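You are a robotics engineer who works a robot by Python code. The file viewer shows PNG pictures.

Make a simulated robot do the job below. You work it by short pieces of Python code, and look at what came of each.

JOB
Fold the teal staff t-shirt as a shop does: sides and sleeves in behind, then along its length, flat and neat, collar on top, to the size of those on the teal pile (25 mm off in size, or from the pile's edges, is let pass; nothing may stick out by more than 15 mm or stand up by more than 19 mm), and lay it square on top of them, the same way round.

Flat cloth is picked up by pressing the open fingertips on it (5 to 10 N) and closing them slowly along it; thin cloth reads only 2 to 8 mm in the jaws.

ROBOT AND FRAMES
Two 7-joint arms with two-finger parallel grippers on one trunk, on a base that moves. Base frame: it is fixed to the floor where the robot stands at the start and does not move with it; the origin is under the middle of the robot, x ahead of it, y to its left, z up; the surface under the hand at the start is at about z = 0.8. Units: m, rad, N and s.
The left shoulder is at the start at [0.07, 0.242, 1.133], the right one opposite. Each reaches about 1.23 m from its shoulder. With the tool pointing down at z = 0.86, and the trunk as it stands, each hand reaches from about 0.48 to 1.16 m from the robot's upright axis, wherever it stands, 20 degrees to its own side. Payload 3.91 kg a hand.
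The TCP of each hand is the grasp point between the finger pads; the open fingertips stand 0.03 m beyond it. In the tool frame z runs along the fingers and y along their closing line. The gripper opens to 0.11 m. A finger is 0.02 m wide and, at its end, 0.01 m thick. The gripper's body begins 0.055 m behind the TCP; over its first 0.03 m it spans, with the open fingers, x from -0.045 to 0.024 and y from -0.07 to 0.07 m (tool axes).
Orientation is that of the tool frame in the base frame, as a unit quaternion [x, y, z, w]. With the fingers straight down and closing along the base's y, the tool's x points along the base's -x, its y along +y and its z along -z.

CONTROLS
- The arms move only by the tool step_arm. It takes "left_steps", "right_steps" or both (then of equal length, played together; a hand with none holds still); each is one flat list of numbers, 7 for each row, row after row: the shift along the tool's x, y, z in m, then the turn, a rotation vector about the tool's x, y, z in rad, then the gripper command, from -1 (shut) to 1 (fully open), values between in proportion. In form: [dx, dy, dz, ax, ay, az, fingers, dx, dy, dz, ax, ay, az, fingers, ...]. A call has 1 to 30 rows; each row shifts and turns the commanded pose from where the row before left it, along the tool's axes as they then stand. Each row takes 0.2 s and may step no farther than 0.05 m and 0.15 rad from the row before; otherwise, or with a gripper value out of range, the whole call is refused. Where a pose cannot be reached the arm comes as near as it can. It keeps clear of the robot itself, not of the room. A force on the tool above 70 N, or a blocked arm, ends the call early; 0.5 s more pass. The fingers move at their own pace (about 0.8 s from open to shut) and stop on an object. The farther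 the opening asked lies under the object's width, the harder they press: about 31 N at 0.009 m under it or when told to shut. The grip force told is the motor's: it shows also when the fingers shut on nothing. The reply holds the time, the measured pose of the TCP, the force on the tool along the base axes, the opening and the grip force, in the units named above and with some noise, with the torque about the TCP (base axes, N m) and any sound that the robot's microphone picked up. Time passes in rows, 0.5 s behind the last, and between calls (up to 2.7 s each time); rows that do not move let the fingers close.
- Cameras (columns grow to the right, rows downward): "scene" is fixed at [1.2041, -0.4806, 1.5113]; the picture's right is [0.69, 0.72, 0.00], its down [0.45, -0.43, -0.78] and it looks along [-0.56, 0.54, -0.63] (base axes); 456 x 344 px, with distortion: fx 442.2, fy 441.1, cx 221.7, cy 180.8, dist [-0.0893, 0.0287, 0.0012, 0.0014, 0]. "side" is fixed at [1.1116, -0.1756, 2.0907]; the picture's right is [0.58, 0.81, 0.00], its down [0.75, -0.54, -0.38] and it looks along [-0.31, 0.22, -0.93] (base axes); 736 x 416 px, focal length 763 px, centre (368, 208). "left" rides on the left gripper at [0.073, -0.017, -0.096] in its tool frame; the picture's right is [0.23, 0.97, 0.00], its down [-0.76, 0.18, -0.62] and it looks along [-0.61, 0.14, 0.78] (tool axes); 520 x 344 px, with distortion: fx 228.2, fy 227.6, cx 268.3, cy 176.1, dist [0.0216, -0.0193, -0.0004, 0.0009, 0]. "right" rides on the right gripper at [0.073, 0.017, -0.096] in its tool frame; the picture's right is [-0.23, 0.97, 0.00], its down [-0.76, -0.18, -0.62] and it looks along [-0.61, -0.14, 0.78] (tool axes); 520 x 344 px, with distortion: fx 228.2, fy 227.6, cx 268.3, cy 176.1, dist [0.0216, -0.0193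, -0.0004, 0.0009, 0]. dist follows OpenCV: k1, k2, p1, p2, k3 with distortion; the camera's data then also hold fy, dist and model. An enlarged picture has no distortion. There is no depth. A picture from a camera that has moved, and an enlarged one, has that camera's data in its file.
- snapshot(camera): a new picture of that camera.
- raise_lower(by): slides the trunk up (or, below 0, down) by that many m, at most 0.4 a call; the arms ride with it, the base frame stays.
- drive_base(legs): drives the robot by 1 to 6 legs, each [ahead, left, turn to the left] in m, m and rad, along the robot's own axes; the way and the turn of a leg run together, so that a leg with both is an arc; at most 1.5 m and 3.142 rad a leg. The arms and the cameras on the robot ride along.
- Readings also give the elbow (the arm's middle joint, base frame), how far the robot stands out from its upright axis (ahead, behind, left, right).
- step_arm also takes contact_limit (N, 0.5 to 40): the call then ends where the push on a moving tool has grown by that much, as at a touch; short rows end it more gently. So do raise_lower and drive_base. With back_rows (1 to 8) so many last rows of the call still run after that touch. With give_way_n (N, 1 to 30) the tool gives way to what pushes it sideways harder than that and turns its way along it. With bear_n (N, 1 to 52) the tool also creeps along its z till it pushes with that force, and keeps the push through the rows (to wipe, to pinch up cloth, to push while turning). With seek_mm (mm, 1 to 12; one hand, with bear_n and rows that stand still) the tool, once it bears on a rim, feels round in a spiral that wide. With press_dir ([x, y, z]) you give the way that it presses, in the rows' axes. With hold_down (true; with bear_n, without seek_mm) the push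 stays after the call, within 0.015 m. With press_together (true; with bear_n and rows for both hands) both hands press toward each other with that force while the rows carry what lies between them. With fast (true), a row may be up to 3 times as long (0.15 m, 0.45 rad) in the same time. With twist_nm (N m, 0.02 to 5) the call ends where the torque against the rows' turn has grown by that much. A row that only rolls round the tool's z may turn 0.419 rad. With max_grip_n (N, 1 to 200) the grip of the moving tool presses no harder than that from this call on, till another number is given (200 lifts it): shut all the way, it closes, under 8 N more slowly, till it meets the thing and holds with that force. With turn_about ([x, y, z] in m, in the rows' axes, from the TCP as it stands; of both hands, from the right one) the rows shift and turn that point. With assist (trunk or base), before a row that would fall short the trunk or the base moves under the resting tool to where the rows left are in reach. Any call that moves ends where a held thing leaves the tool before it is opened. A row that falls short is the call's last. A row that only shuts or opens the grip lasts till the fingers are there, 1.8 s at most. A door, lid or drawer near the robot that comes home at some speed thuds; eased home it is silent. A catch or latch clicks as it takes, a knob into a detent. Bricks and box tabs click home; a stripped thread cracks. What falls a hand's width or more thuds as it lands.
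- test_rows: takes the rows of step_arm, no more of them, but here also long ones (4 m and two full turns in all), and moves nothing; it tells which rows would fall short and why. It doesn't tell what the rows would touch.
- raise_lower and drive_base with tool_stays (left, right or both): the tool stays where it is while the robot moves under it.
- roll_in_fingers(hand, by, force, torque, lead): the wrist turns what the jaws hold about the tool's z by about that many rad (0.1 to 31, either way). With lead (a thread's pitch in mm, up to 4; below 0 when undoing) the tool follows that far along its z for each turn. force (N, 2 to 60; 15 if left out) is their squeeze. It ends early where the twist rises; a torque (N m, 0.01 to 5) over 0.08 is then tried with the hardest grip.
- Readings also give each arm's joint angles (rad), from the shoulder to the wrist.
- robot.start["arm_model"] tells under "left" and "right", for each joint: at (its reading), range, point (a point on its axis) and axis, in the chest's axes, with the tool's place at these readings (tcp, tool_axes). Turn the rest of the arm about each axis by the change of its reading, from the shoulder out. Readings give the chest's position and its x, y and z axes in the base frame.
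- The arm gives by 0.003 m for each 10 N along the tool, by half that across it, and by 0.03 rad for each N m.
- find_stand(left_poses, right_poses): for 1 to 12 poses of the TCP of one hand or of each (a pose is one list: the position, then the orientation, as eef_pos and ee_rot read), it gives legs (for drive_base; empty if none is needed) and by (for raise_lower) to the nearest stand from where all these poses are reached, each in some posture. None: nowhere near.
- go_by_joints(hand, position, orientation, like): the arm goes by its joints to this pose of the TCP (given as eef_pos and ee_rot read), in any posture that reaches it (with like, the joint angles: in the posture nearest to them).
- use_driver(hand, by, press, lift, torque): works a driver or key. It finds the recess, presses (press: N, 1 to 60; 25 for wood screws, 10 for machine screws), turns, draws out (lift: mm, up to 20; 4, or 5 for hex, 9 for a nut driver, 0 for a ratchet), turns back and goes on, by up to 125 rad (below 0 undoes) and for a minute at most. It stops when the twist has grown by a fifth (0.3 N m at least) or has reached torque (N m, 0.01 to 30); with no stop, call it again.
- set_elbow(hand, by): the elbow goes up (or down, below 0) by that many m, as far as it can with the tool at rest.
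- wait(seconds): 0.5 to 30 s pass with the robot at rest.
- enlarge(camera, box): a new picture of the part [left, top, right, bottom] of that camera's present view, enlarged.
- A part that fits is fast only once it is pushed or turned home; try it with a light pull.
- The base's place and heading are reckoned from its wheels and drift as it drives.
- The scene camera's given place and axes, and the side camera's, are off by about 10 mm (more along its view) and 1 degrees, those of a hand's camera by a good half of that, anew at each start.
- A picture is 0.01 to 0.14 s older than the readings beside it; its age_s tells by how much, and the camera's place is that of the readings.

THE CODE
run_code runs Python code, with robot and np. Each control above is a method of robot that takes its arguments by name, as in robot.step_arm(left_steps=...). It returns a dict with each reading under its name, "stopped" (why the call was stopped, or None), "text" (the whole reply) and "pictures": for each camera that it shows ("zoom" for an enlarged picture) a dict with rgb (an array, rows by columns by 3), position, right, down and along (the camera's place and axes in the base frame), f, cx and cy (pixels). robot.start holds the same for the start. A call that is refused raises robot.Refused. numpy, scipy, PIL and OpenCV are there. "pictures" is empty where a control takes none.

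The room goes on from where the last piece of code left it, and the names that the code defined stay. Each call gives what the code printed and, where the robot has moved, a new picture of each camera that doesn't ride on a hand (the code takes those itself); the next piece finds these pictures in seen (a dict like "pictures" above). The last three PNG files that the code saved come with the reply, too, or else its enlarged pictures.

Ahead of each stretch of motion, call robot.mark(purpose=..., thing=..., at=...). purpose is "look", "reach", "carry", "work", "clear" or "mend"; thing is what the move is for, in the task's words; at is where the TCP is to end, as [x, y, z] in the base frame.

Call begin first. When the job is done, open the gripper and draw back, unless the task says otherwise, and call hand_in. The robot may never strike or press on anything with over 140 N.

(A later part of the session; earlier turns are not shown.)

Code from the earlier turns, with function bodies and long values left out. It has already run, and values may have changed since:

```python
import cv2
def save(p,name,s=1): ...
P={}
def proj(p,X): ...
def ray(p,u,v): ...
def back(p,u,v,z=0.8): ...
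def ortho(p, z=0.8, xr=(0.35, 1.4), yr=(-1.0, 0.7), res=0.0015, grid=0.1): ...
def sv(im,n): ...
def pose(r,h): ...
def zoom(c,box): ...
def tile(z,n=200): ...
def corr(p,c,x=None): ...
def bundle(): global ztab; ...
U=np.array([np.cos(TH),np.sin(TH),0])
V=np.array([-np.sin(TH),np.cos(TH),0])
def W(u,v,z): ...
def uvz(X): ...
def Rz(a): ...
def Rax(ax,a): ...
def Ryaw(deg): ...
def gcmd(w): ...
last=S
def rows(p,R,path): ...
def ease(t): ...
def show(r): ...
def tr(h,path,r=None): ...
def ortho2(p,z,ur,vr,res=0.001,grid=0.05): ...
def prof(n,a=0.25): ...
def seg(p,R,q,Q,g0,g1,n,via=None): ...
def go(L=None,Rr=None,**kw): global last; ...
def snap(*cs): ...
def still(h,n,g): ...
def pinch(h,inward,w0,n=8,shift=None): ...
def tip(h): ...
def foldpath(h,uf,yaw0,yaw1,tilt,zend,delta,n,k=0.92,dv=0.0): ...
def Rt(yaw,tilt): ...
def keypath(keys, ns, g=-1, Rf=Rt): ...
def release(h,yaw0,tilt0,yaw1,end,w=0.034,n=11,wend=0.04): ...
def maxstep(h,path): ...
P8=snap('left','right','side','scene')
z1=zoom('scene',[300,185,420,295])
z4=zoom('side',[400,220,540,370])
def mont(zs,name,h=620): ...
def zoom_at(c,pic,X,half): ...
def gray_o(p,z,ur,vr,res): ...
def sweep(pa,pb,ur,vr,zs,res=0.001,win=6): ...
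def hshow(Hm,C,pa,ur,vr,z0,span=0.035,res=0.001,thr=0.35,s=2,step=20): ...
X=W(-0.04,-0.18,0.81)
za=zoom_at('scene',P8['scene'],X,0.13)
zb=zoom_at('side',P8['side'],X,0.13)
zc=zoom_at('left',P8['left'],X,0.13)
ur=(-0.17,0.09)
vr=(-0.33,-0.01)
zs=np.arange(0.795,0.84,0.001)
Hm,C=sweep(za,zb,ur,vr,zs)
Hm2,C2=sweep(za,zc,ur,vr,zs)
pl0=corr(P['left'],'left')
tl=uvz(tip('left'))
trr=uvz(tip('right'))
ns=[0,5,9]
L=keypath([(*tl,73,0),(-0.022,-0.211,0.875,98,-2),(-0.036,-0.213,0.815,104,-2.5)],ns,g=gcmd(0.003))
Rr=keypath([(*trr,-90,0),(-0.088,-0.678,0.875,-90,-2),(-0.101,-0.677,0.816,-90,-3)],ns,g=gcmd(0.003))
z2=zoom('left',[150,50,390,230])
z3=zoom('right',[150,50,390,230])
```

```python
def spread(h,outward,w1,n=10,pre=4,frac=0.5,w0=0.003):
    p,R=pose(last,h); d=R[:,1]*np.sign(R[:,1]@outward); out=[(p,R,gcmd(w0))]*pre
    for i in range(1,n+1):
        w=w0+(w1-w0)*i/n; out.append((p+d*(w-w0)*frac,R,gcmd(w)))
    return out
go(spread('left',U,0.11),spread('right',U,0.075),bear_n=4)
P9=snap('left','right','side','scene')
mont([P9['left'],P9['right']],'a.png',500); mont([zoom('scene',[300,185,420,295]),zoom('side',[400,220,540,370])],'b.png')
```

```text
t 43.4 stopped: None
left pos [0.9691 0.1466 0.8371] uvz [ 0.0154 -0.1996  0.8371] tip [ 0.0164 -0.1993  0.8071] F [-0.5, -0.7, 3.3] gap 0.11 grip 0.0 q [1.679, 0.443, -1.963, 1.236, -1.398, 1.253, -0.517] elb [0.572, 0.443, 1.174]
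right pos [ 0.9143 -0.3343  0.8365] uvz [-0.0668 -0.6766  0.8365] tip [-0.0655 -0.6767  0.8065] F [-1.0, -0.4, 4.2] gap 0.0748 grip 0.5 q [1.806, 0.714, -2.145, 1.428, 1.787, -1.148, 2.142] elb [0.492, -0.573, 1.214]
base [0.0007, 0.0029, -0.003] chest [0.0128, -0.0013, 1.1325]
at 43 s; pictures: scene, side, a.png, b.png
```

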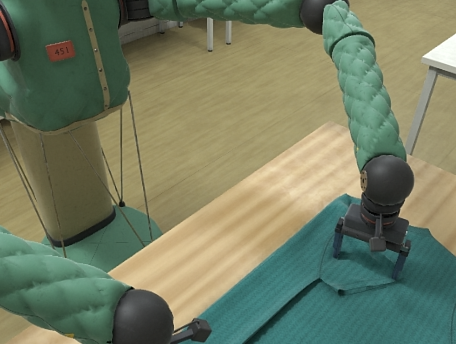

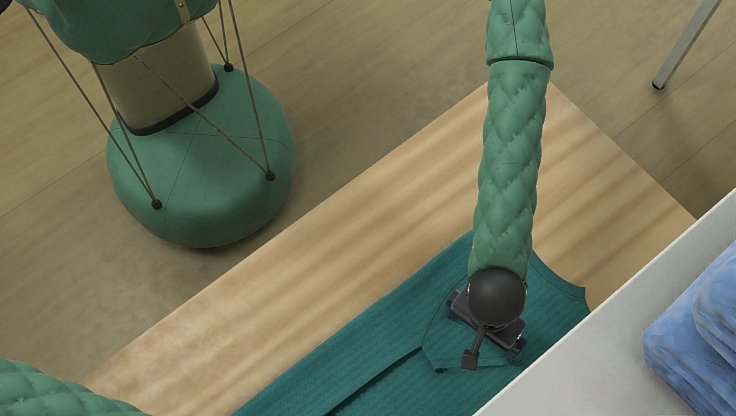

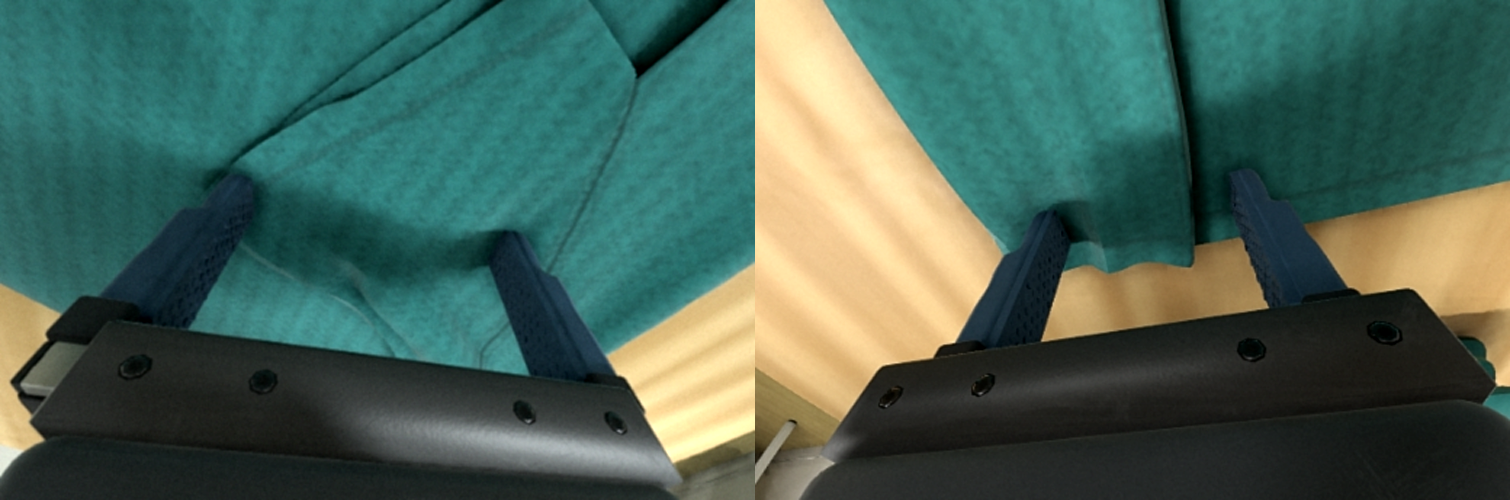

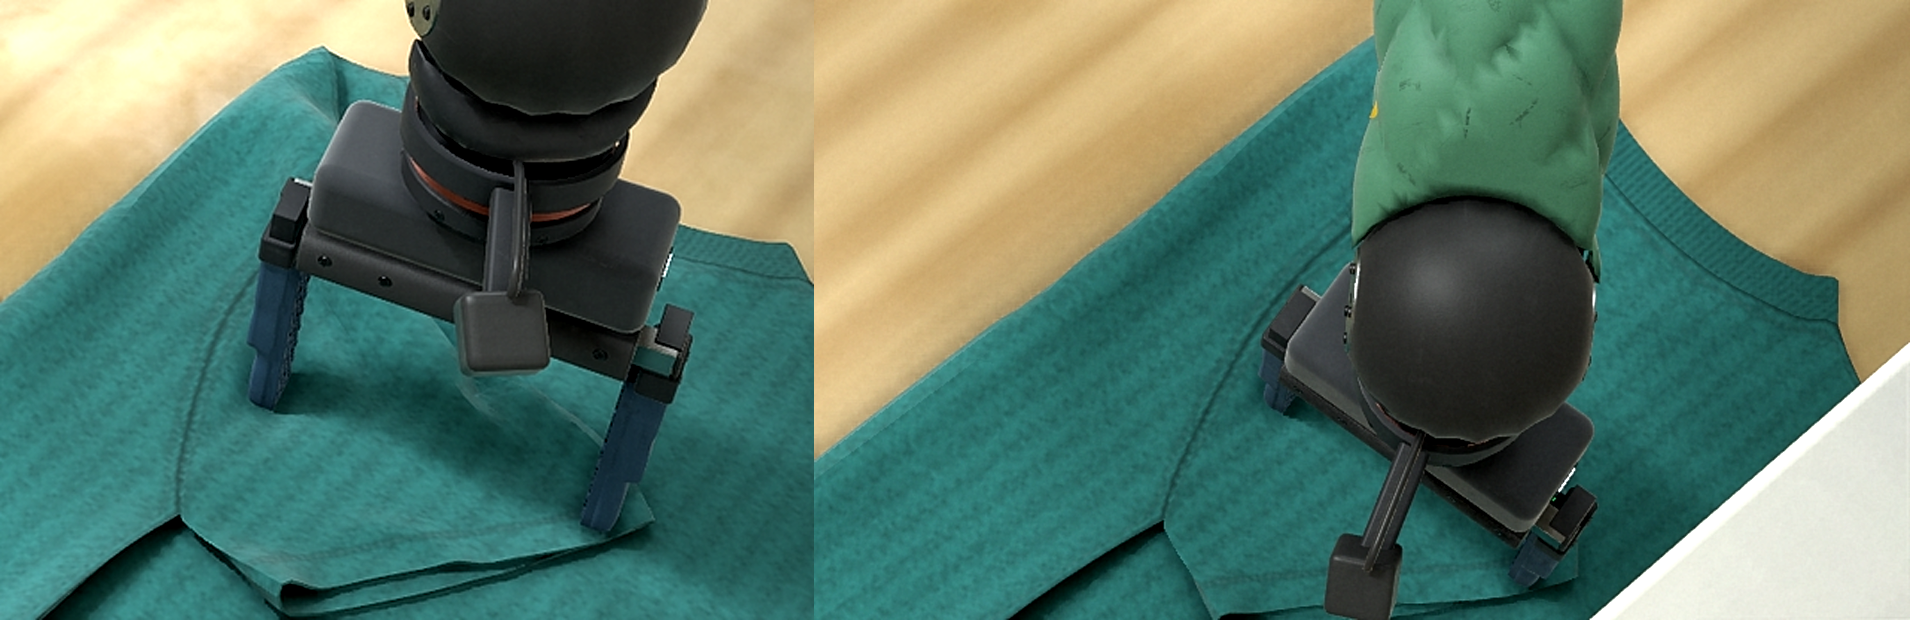

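```python
tl=uvz(tip('left'));trr=uvz(tip('right'))
ns=[0,2,6]
L=keypath([(*tl,104,-2.5),(tl[0]+0.003,tl[1],0.83,104,-2),(0.085,-0.2,0.905,95,0)],ns)
Rr=keypath([(*trr,-90,-3),(trr[0]+0.003,trr[1],0.83,-90,-2),(0.0,-0.682,0.905,-90,0)],ns)
L=[(p,R,gcmd(w)) for (p,R,_),w in zip(L,[.11,.11,.11,.09,.06,.04])];Rr=[(p,R,gcmd(w)) for (p,R,_),w in zip(Rr,[.075,.075,.075,.06,.05,.04])]
robot.mark(purpose='clear',thing='near side of the teal t-shirt',at=[float(x) for x in L[-1][0]])
go(L,Rr)
P10=snap('left','right','side','scene')
X=W(-0.02,-0.18,0.81)
za=zoom_at('scene',P10['scene'],X,0.15);zb=zoom_at('side',P10['side'],X,0.15)
ur=(-0.17,0.12);vr=(-0.33,-0.01)
Hm,C=sweep(za,zb,ur,vr,zs)
sv(hshow(Hm,C,za,ur,vr,0.8),'a.png');mont([P10['left'],P10['right']],'b.png',500);mont([za,zb],'c.png')
```

```text
t 45.1 stopped: None
left pos [1.0377 0.1498 0.9348] uvz [ 0.084  -0.2003  0.9348] tip [ 0.0843 -0.2003  0.9048] F [0.1, 0.2, 0.1] gap 0.04 grip 0.1 q [1.716, 0.346, -1.883, 0.963, -1.318, 1.417, -0.846] elb [0.587, 0.392, 1.196]
right pos [ 0.9801 -0.337   0.9341] uvz [-0.0012 -0.683   0.9341] tip [-0.001  -0.6828  0.9041] F [0.0, -0.1, 0.0] gap 0.0398 grip 0.0 q [1.841, 0.627, -2.07, 1.204, 1.899, -1.325, 1.997] elb [0.515, -0.533, 1.238]
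base [0.0006, 0.0029, -0.003] chest [0.0142, -0.0015, 1.1318]
at 45 s; pictures: scene, side, a.png, b.png, c.png
```

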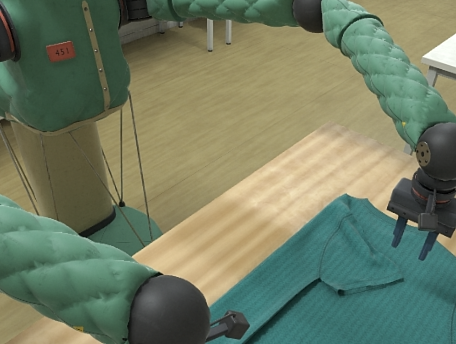

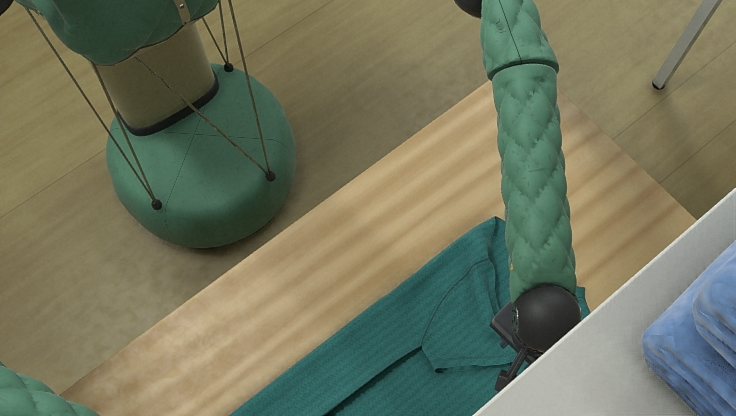

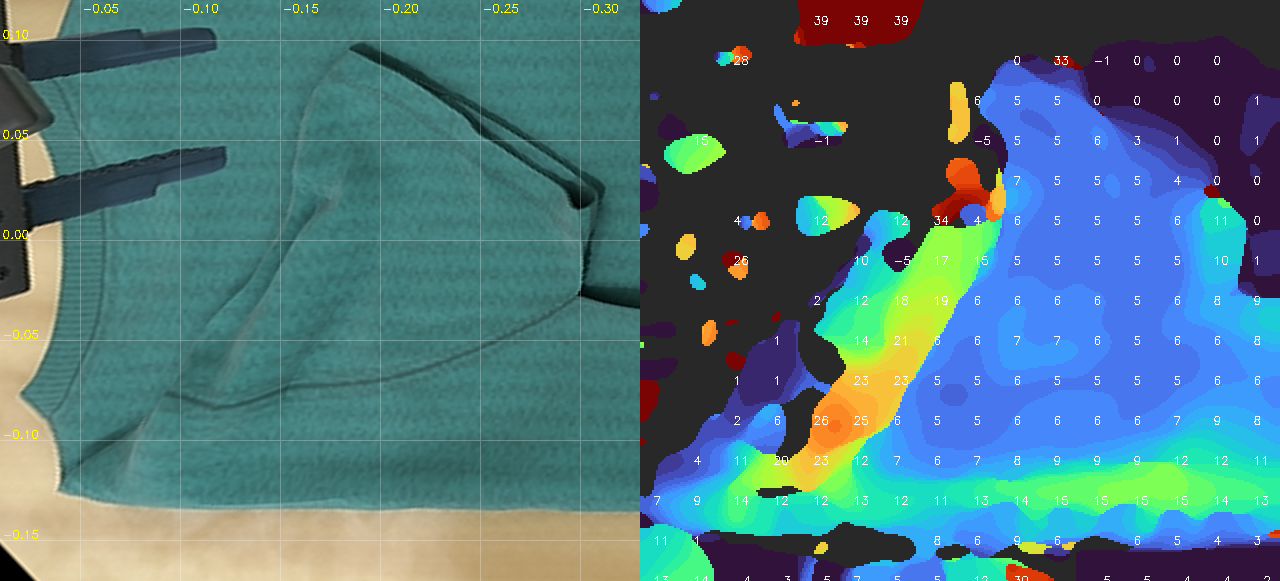

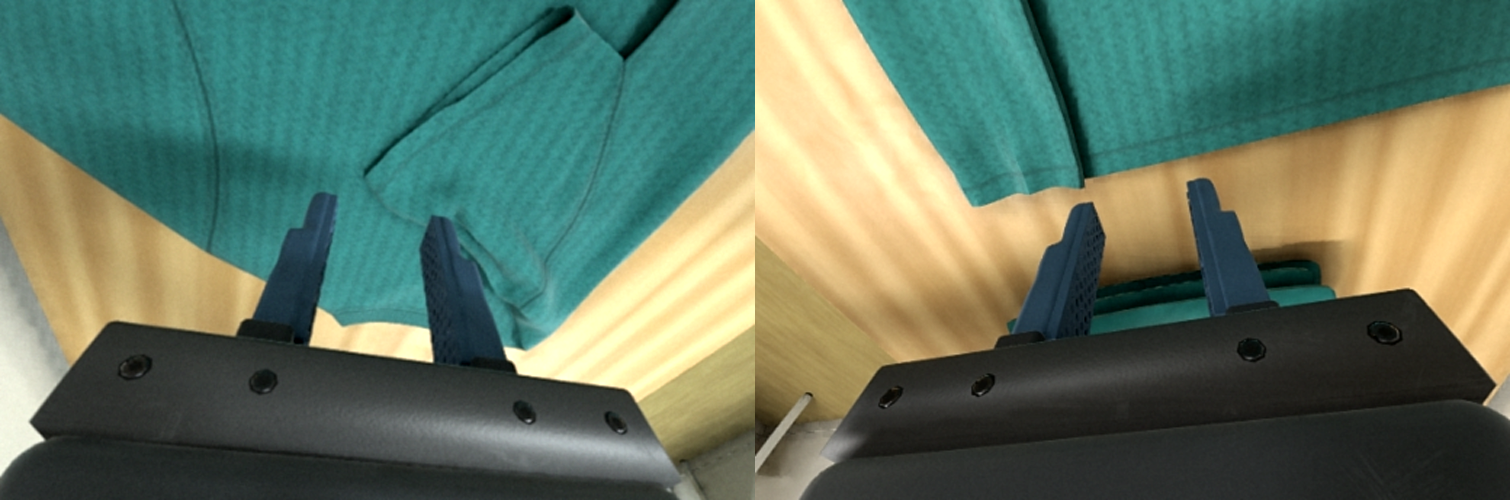

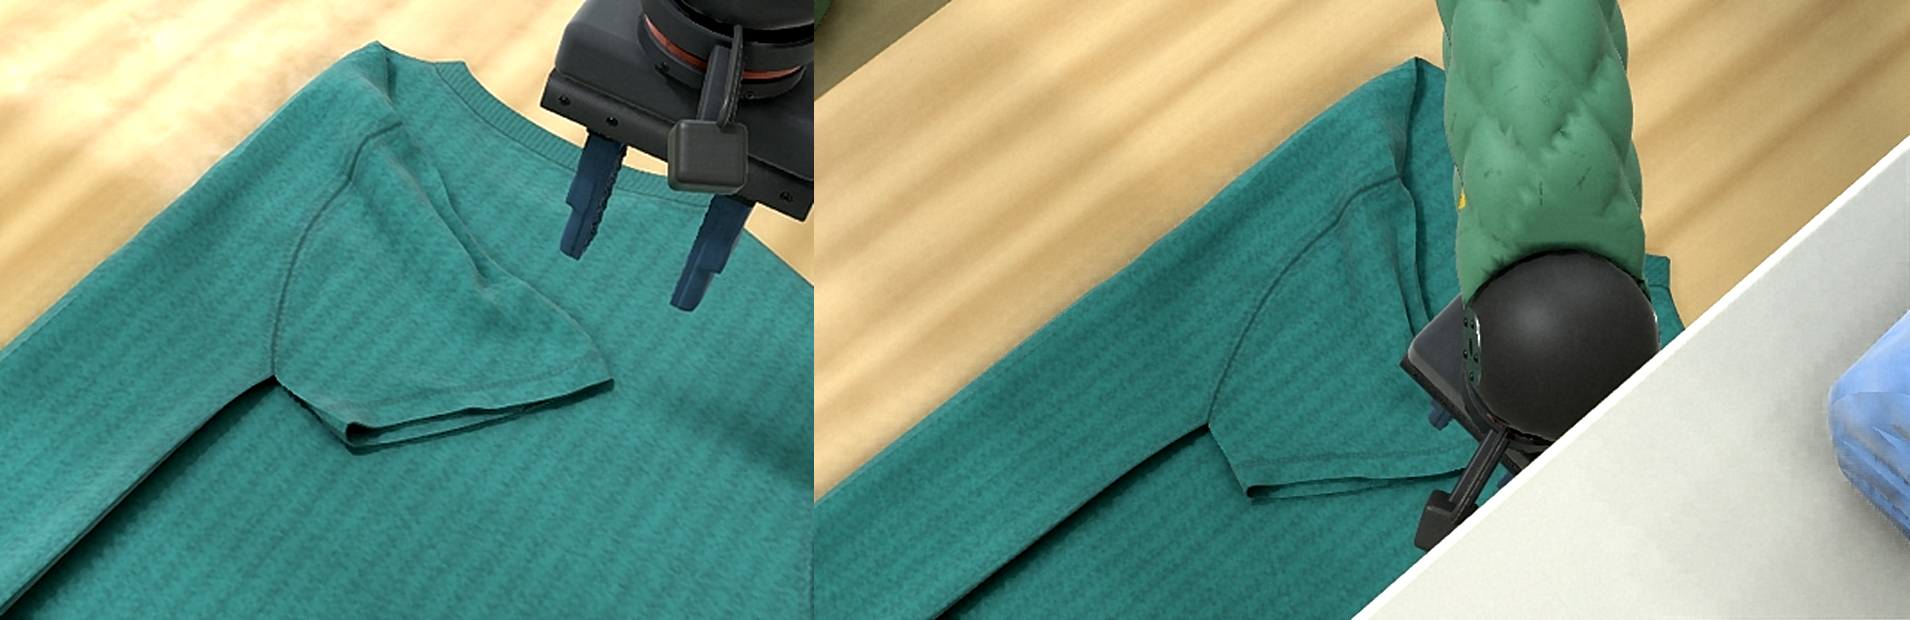

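```python
tl=uvz(tip('left'))
L=keypath([(*tl,95,0),(-0.05,-0.165,0.87,135,-2),(-0.085,-0.156,0.811,147.5,-2.5)],[0,7,11],g=gcmd(0.003))
print(maxstep('left',L))
robot.mark(purpose='mend',thing='smooth out the ridge on the near sleeve of the teal t-shirt',at=[float(x) for x in L[-1][0]])
go(L,None)
go(spread('left',V,0.105,n=9,pre=4),None,bear_n=4)
P11=snap('left','side','scene')
mont([P11['left'],zoom('scene',[300,175,420,285])],'a.png',600)
```

```text
(np.float64(0.0275), np.float64(0.134))
t 48.0 stopped: None
left pos [0.8655 0.1839 0.8407] uvz [-0.086  -0.1565  0.8407] tip [-0.0853 -0.1555  0.8107] F [0.2, -0.1, 0.1] gap 0.0019 grip 0.0 q [1.775, 0.604, -2.051, 1.573, -1.442, 1.218, 0.403] elb [0.528, 0.522, 1.21]
right pos [ 0.9807 -0.3362  0.9344] uvz [-6.000e-04 -6.823e-01  9.344e-01] tip [-3.000e-04 -6.821e-01  9.044e-01] F [0.0, 0.0, 0.3] gap 0.0398 grip 0.1 q [1.838, 0.625, -2.07, 1.199, 1.899, -1.323, 1.995] elb [0.516, -0.532, 1.237]
base [0.0007, 0.0029, -0.003] chest [0.0133, -0.0006, 1.1325]
t 51.0 stopped: None
left pos [0.8908 0.2276 0.8367] uvz [-0.0582 -0.1143  0.8367] tip [-0.0577 -0.1136  0.8067] F [-0.8, -0.8, 3.5] gap 0.1048 grip 0.5 q [1.754, 0.635, -2.04, 1.501, -1.429, 1.225, 0.302] elb [0.521, 0.537, 1.199]
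right pos [ 0.9806 -0.336   0.9345] uvz [-7.000e-04 -6.821e-01  9.345e-01] tip [-4.000e-04 -6.819e-01  9.045e-01] F [0.0, -0.1, 0.4] gap 0.0398 grip 0.0 q [1.838, 0.623, -2.07, 1.197, 1.899, -1.323, 1.995] elb [0.516, -0.532, 1.237]
base [0.0007, 0.0029, -0.003] chest [0.0129, -0.0004, 1.1326]
at 51 s; pictures: scene, side, a.png
```

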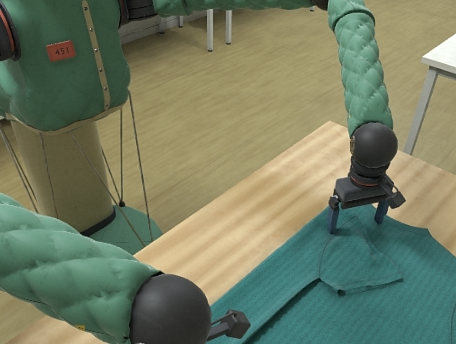

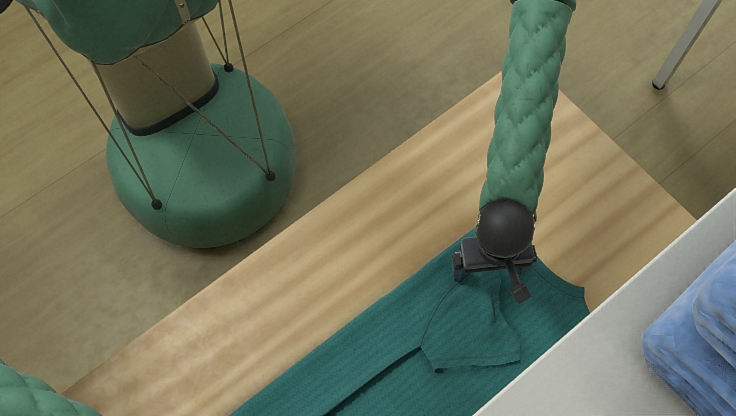

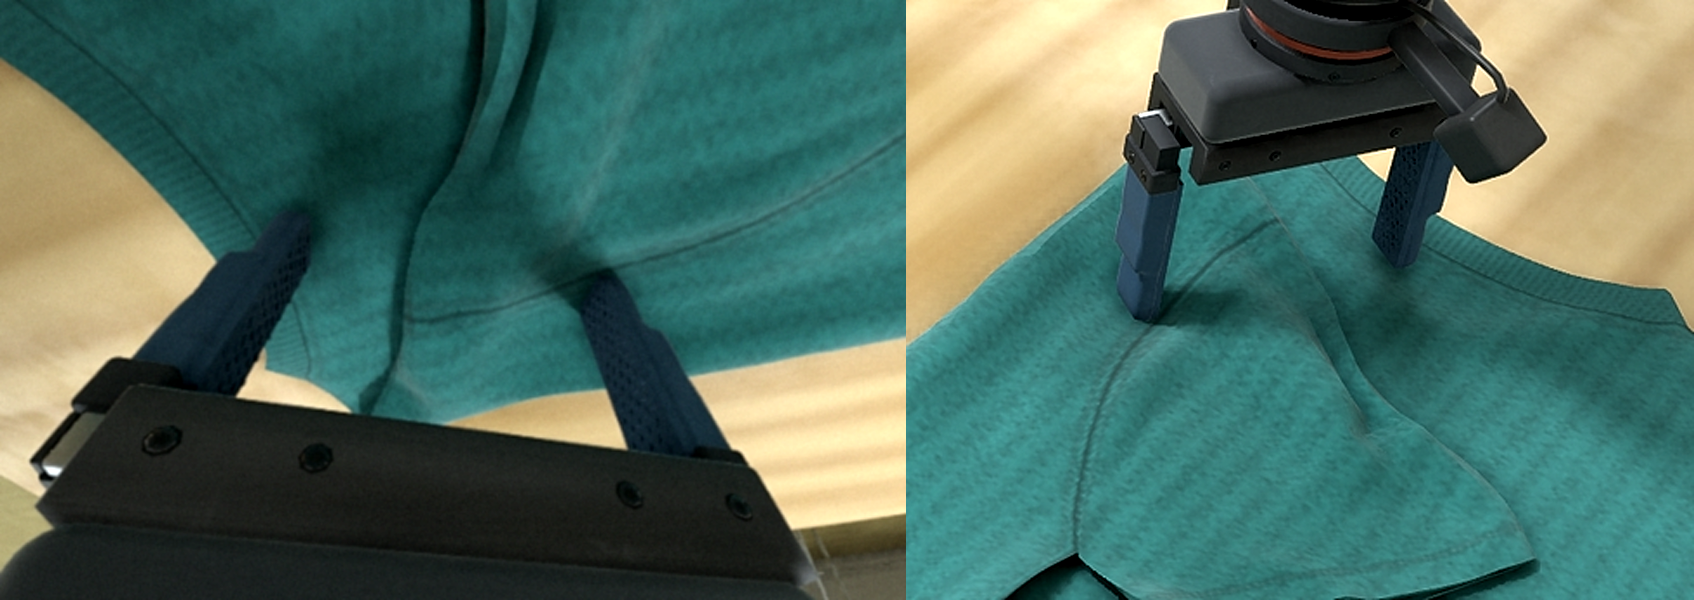

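```python
tl=uvz(tip('left'));trr=uvz(tip('right'))
ns=[0,2,12]
L=keypath([(*tl,147.5,-2.5),(tl[0],tl[1],0.83,145,-2),(-0.015,-0.165,0.92,82,0)],ns)
L=[(p,R,gcmd(w)) for (p,R,_),w in zip(L,[.105,.105,.105,.09,.075,.06,.05]+[.04]*5)]
Rr=keypath([(*trr,-90,0),(-0.066,-0.683,0.905,-90,0)],[0,12],g=gcmd(0.04))
print(maxstep('left',L))
robot.mark(purpose='reach',thing='far sleeve and far hem corner of the teal t-shirt',at=[float(x) for x in W(0.302,-0.165,0.833)])
go(L,Rr)
P12=snap('left','right')
last=robot.drive_base(legs=[[0.28,0.017,0.0]]); show(last); print(last['text'][-400:])
P13=snap('left','right','side','scene')
mont([P13['left'],P13['right']],'b.png',500)
X=W(-0.02,-0.18,0.81)
za=zoom_at('scene',P13['scene'],X,0.15);zb=zoom_at('side',P13['side'],X,0.15)
Hm,C=sweep(za,zb,ur,vr,zs)
sv(hshow(Hm,C,za,ur,vr,0.8),'a.png')
sv(np.hstack([ortho2(corr(P13['left'],'left'),0.804,(-0.2,0.45),(-0.4,0.1),0.001),ortho2(corr(P13['right'],'right'),0.804,(-0.2,0.45),(-0.95,-0.5),0.001)]),'c.png')
```

```text
(np.float64(0.015), np.float64(0.157))
Traceback (most recent call last):
  File "code26", line 9, in <module>
    go(L,Rr)
    ~~^^^^^^
  File "code9", line 16, in go
    last=robot.step_arm(**a,**kw); LOG.append(last); show(last); return last
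Refused: row 7 steps farther than a row can; nothing moved
at 51 s; pictures: scene, side
```

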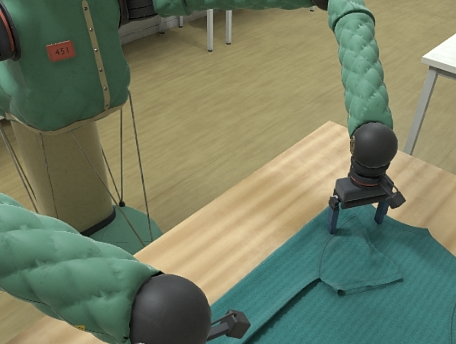

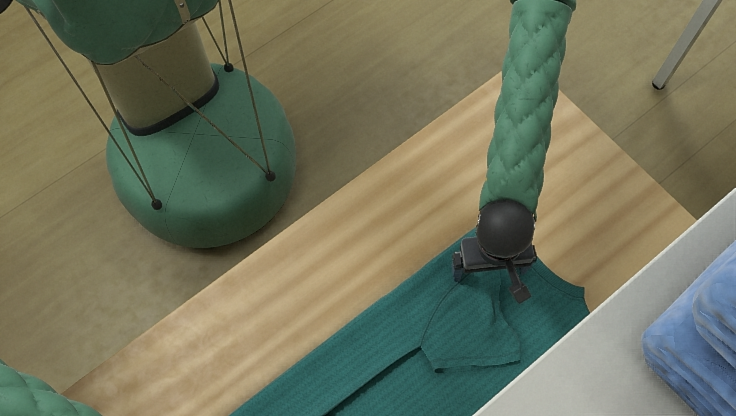

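```python
ns=[0,2,13]
L=keypath([(*tl,147.5,-2.5),(tl[0],tl[1],0.83,145,-2),(-0.015,-0.165,0.92,82,0)],ns)
L=[(p,R,gcmd(w)) for (p,R,_),w in zip(L,[.105,.105,.105,.09,.075,.06,.05]+[.04]*6)]
Rr=keypath([(*trr,-90,0),(-0.066,-0.683,0.905,-90,0)],[0,13],g=gcmd(0.04))
print(maxstep('left',L))
go(L,Rr)
P12=snap('left','right')
last=robot.drive_base(legs=[[0.28,0.017,0.0]]); show(last); print(last['text'][-400:])
P13=snap('left','right','side','scene')
mont([P13['left'],P13['right']],'b.png',500)
X=W(-0.02,-0.18,0.81)
za=zoom_at('scene',P13['scene'],X,0.15);zb=zoom_at('side',P13['side'],X,0.15)
Hm,C=sweep(za,zb,ur,vr,zs)
sv(hshow(Hm,C,za,ur,vr,0.8),'a.png')
sv(np.hstack([ortho2(corr(P13['left'],'left'),0.804,(-0.2,0.45),(-0.4,0.1),0.001),ortho2(corr(P13['right'],'right'),0.804,(-0.2,0.45),(-0.95,-0.5),0.001)]),'c.png')
```

```text
(np.float64(0.0142), np.float64(0.142))
t 54.0 stopped: None
left pos [0.9368 0.1776 0.9493] uvz [-0.0151 -0.1668  0.9493] tip [-0.015  -0.1664  0.9193] F [0.3, 0.2, -0.1] gap 0.0404 grip 0.0 q [1.785, 0.545, -1.895, 1.361, -1.365, 1.403, -0.887] elb [0.542, 0.493, 1.224]
right pos [ 0.9153 -0.3409  0.9353] uvz [-0.0661 -0.6832  0.9353] tip [-0.066  -0.6832  0.9053] F [0.0, 0.1, 0.1] gap 0.0398 grip 0.0 q [1.899, 0.73, -2.1, 1.421, 1.857, -1.306, 2.101] elb [0.478, -0.579, 1.252]
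base [0.0007, 0.0029, -0.003] chest [0.0132, -0.0011, 1.1326]
t 58.1 stopped: None
left pos [1.2175 0.1957 0.9486] uvz [ 0.2661 -0.1647  0.9486] tip [ 0.2663 -0.1644  0.9186] F [0.2, -0.1, 0.3] gap 0.0404 grip 0.1 q [1.787, 0.548, -1.895, 1.365, -1.367, 1.403, -0.883] elb [0.822, 0.51, 1.225]
right pos [ 1.1975 -0.3232  0.9352] uvz [ 0.2166 -0.6816  0.9352] tip [ 0.2167 -0.6816  0.9052] F [0.0, -0.3, 0.1] gap 0.0398 grip 0.1 q [1.901, 0.731, -2.1, 1.422, 1.857, -1.306, 2.101] elb [0.76, -0.563, 1.253]
base [0.2784, 0.0129, 0.003] chest [0.2954, 0.0146, 1.1325]
r_gap: 0.0398
right_grasp_force: 0.1
right_joint angles: [1.901, 0.731, -2.1, 1.422, 1.857, -1.306, 2.101]
right_elbow: [0.76, -0.563, 1.253]
trunk travel left (down, up): [-0.578, 0.362]
robot x, y, heading: [0.2784, 0.0129, 0.003]
stands out: [1.0, 0.27, 0.59, 0.68]
chest position: [0.2954, 0.0146, 1.1325]
chest axes: [[0.9999, 0.0021, -0.0125], [-0.0021, 1.0, 0.0008], [0.0125, -0.0008, 0.9999]]
at 58 s; pictures: scene, side, b.png, a.png, c.png
```

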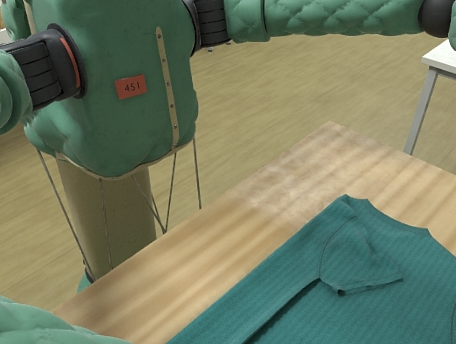

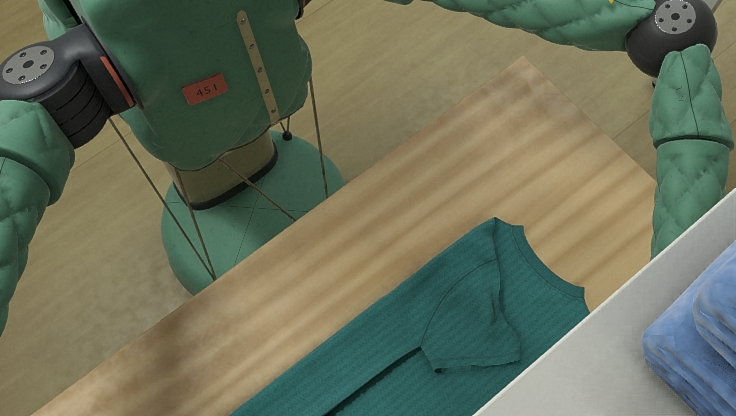

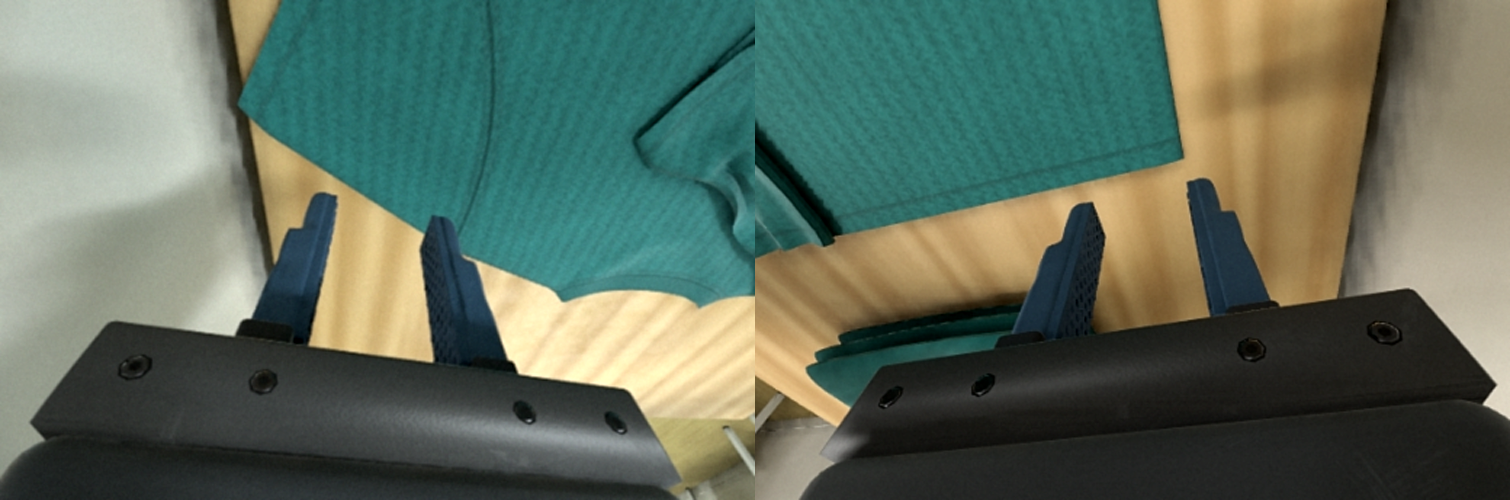

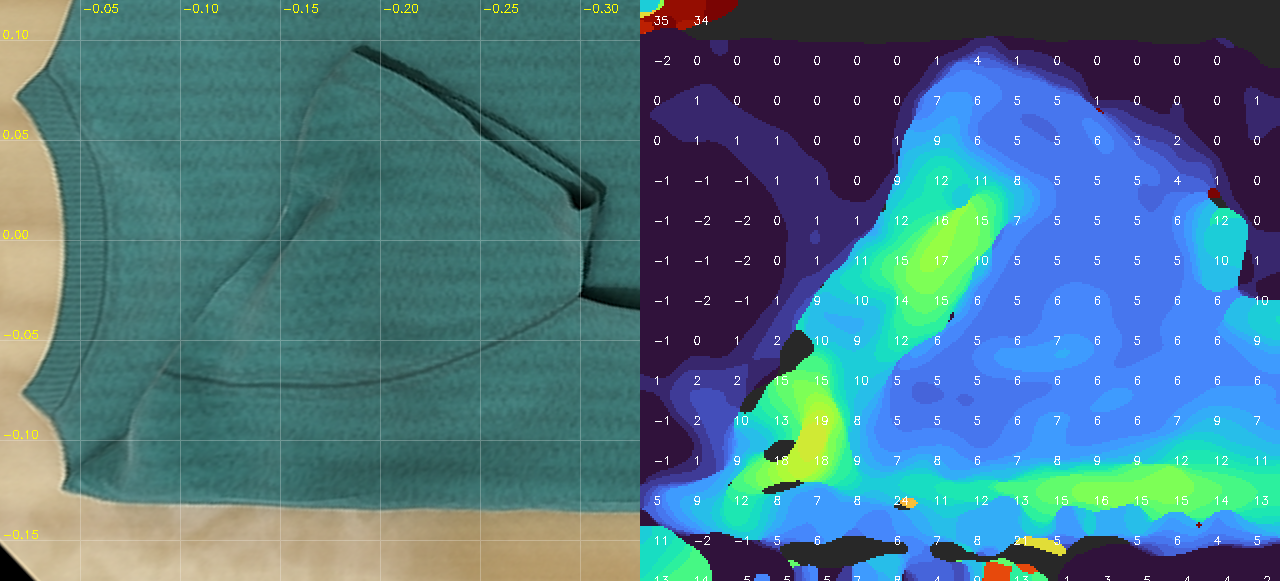

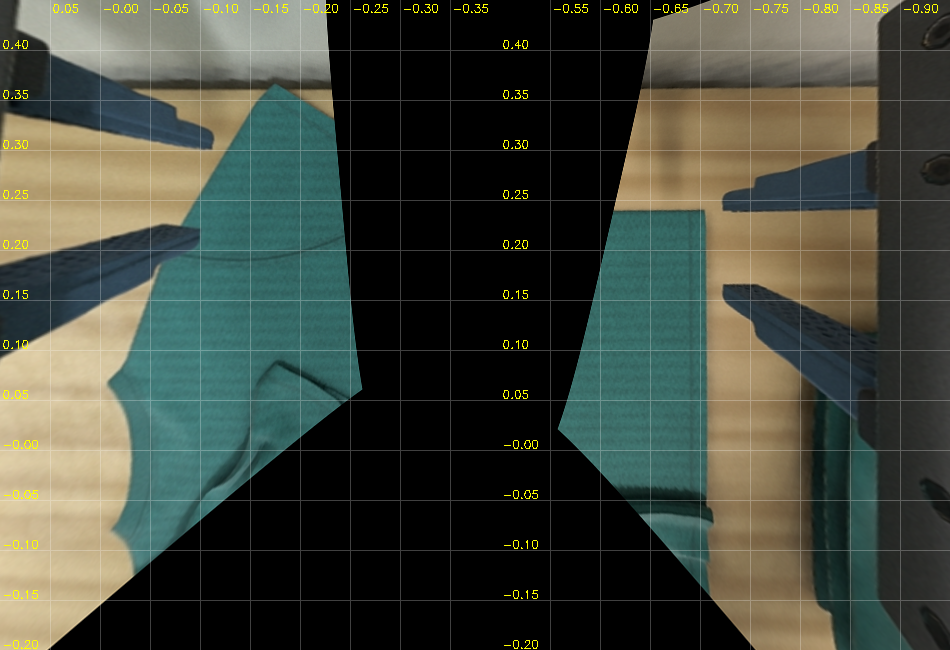

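```python
tl=uvz(tip('left'));trr=uvz(tip('right'));g=gcmd(0.04)
go(keypath([(*tl,82,0),(0.299,-0.168,0.8065,82,0)],[0,6],g=g),keypath([(*trr,-90,0),(0.2095,-0.686,0.8065,-90,0)],[0,6],g=g))
go(still('left',5,g),still('right',5,g),bear_n=7)
P14=snap('left','right');mont([P14['left'],P14['right']],'b.png',500)
```

```text
t 59.8 stopped: None
left pos [1.2496 0.1938 0.8366] uvz [ 0.2981 -0.1685  0.8366] tip [ 0.2981 -0.1684  0.8066] F [0.1, -0.2, 0.3] gap 0.0404 grip 0.0 q [1.646, 0.485, -1.904, 1.223, -1.412, 1.307, -0.948] elb [0.844, 0.48, 1.159]
right pos [ 1.189  -0.3275  0.8366] uvz [ 0.2079 -0.6855  0.8366] tip [ 0.208  -0.6855  0.8066] F [-0.1, 0.0, 0.2] gap 0.0398 grip 0.1 q [1.789, 0.733, -2.114, 1.424, 1.794, -1.199, 2.119] elb [0.769, -0.564, 1.207]
base [0.2782, 0.0129, 0.003] chest [0.2945, 0.0142, 1.1333]
t 61.0 stopped: None
left pos [1.2496 0.194  0.8329] uvz [ 0.2981 -0.1683  0.8329] tip [ 0.2981 -0.1682  0.8029] F [-0.8, 0.2, 6.8] gap 0.0404 grip 0.0 q [1.639, 0.482, -1.904, 1.216, -1.414, 1.304, -0.951] elb [0.845, 0.478, 1.156]
right pos [ 1.1898 -0.3279  0.8325] uvz [ 0.2087 -0.6859  0.8325] tip [ 0.2086 -0.6859  0.8025] F [-1.7, -0.3, 9.8] gap 0.0399 grip 0.2 q [1.778, 0.728, -2.112, 1.412, 1.794, -1.199, 2.114] elb [0.772, -0.562, 1.203]
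base [0.2782, 0.0129, 0.003] chest [0.2926, 0.0143, 1.1335]
at 61 s; pictures: scene, side, b.png
```

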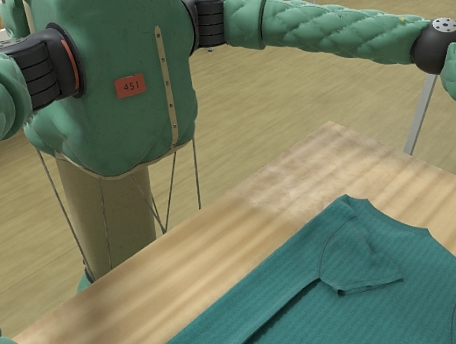

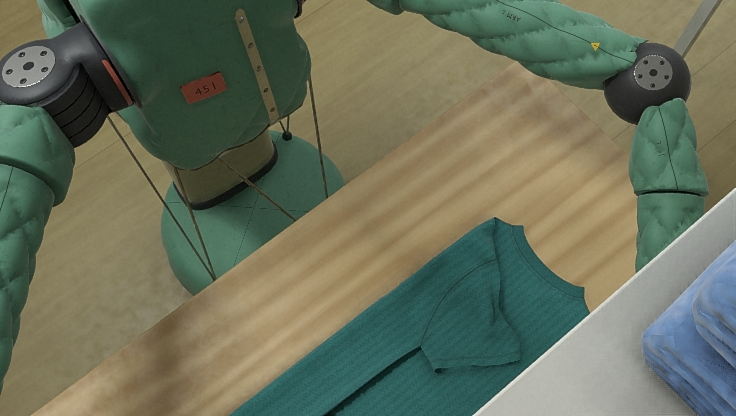

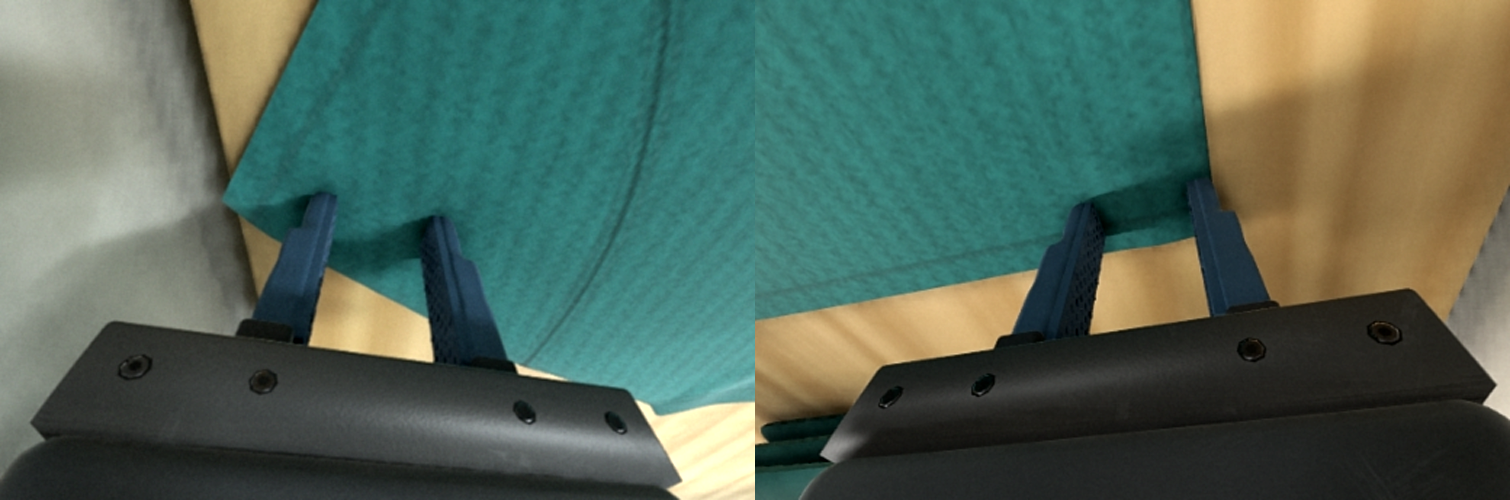

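```python
robot.mark(purpose='work',thing='pinch up the far side of the teal t-shirt',at=[float(x) for x in W(0.28,-0.166,0.833)])
go(pinch('left',-U,0.04),pinch('right',-U,0.04),bear_n=7)
P15=snap('left','right');mont([P15['left'],P15['right']],'b.png',500)
```

```text
t 68.0 stopped: None
left pos [1.2321 0.1952 0.8329] uvz [ 0.2807 -0.1661  0.8329] tip [ 0.2807 -0.166   0.8029] F [1.6, 0.0, 7.2] gap 0.004 grip 31.1 q [1.648, 0.51, -1.908, 1.279, -1.424, 1.299, -0.92] elb [0.839, 0.493, 1.159]
right pos [ 1.1721 -0.3286  0.8327] uvz [ 0.191  -0.6856  0.8327] tip [ 0.191  -0.6855  0.8027] F [0.9, 1.1, 6.7] gap 0.0056 grip 5.6 q [1.785, 0.759, -2.108, 1.468, 1.772, -1.197, 2.15] elb [0.761, -0.575, 1.204]
base [0.2782, 0.0129, 0.003] chest [0.293, 0.0144, 1.1333]
at 68 s; pictures: scene, side, b.png
```

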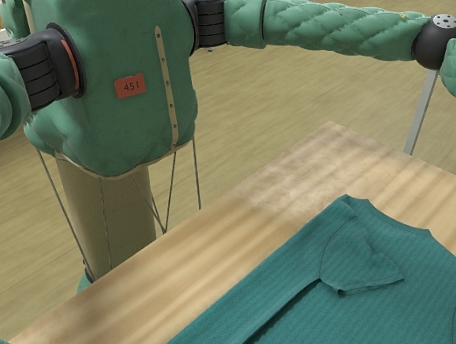

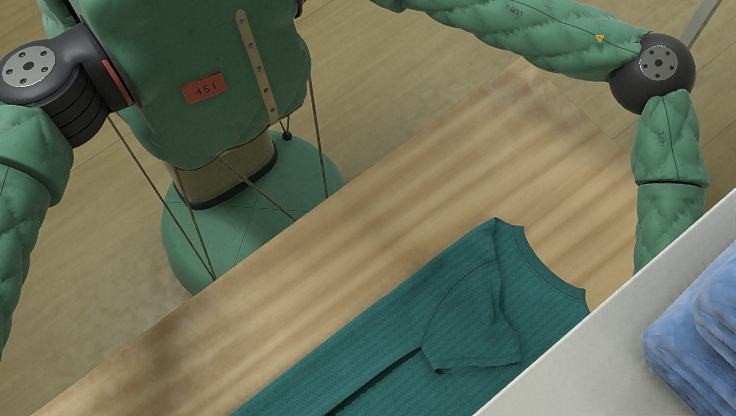

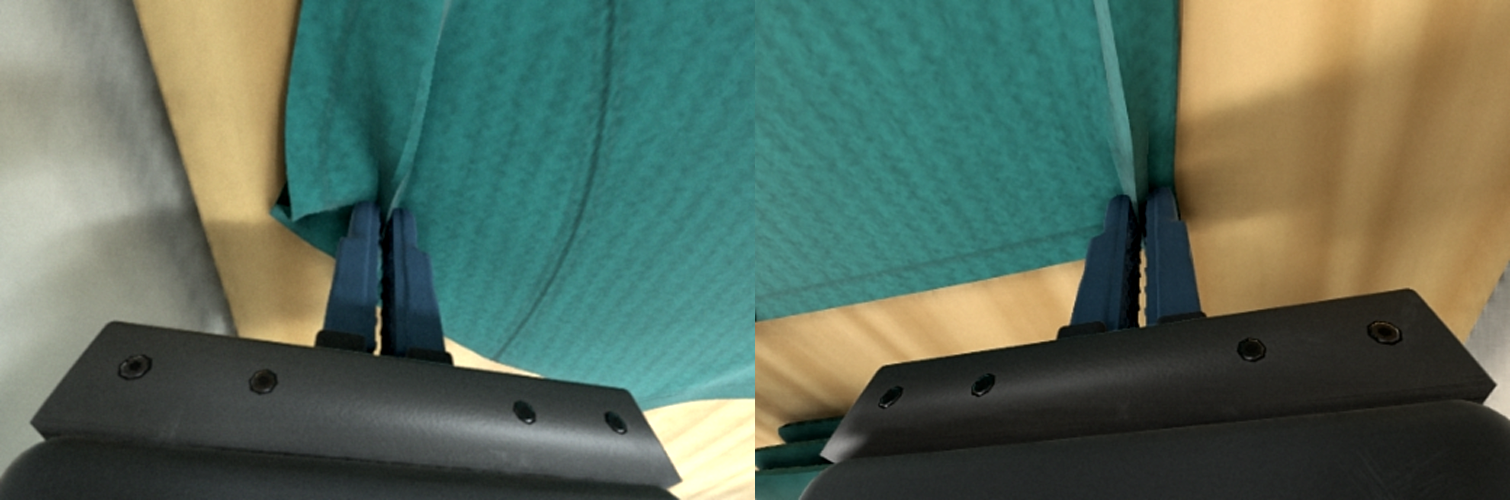

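```python
tl=uvz(tip('left'));trr=uvz(tip('right'))
ns=[0,5,9,12,15,18,22]
v=tl[1];w=trr[1]
L=still('left',1,-1)+keypath([(*tl,82,0),(0.247,v,0.889,84,-4),(0.158,v,0.935,89,-14),(0.093,v,0.924,93,-23),(0.045,v,0.893,96,-31),(0.014,v,0.859,97,-37),(-0.004,v,0.832,98,-40)],ns)
Rr=still('right',1,-1)+keypath([(*trr,-90,0),(0.177,w,0.840,-90,-5),(0.141,w,0.859,-90,-17),(0.1165,w,0.856,-90,-27),(0.098,w,0.845,-90,-35),(0.087,w,0.833,-90,-41),(0.079,w,0.822,-90,-45)],ns)
print(maxstep('left',L),maxstep('right',Rr))
print(robot.test_rows(left_steps=rows(*pose(last,'left'),L),right_steps=rows(*pose(last,'right'),Rr))['text'])
robot.mark(purpose='work',thing='fold the far side and sleeve of the teal t-shirt in',at=[float(x) for x in L[-1][0]])
go(L,Rr)
P16=snap('left','right','side','scene')
save(zoom('scene',[286,180,456,308]),'l.png',2);mont([P16['left'],P16['right']],'b.png',500)
sv(np.vstack([ortho2(corr(P16[c],c),0.808,(-0.2,0.25),(-0.8,0.1),0.001) for c in ['side','scene']]),'a.png')
```

```text
(np.float64(0.0296), np.float64(0.059)) (np.float64(0.013), np.float64(0.06))
every row is in reach
t 73.4 stopped: None
left pos [0.9284 0.1757 0.8514] uvz [-0.0236 -0.1682  0.8514] tip [-0.0044 -0.1656  0.8285] F [0.2, 0.3, 0.9] gap 0.0037 grip 31.3 q [1.751, 0.778, -2.087, 2.332, -2.463, 1.401, 0.375] elb [0.754, 0.616, 1.188]
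right pos [ 1.0385 -0.337   0.84  ] uvz [ 0.0571 -0.6864  0.84  ] tip [ 0.0782 -0.6864  0.8187] F [-0.1, -0.3, -0.3] gap 0.0053 grip 4.5 q [1.62, 1.175, -1.948, 2.112, 0.613, -0.899, 2.862] elb [0.593, -0.712, 1.131]
base [0.2782, 0.0129, 0.003] chest [0.2905, 0.0139, 1.1324]
at 73 s; pictures: scene, side, l.png, b.png, a.png
```

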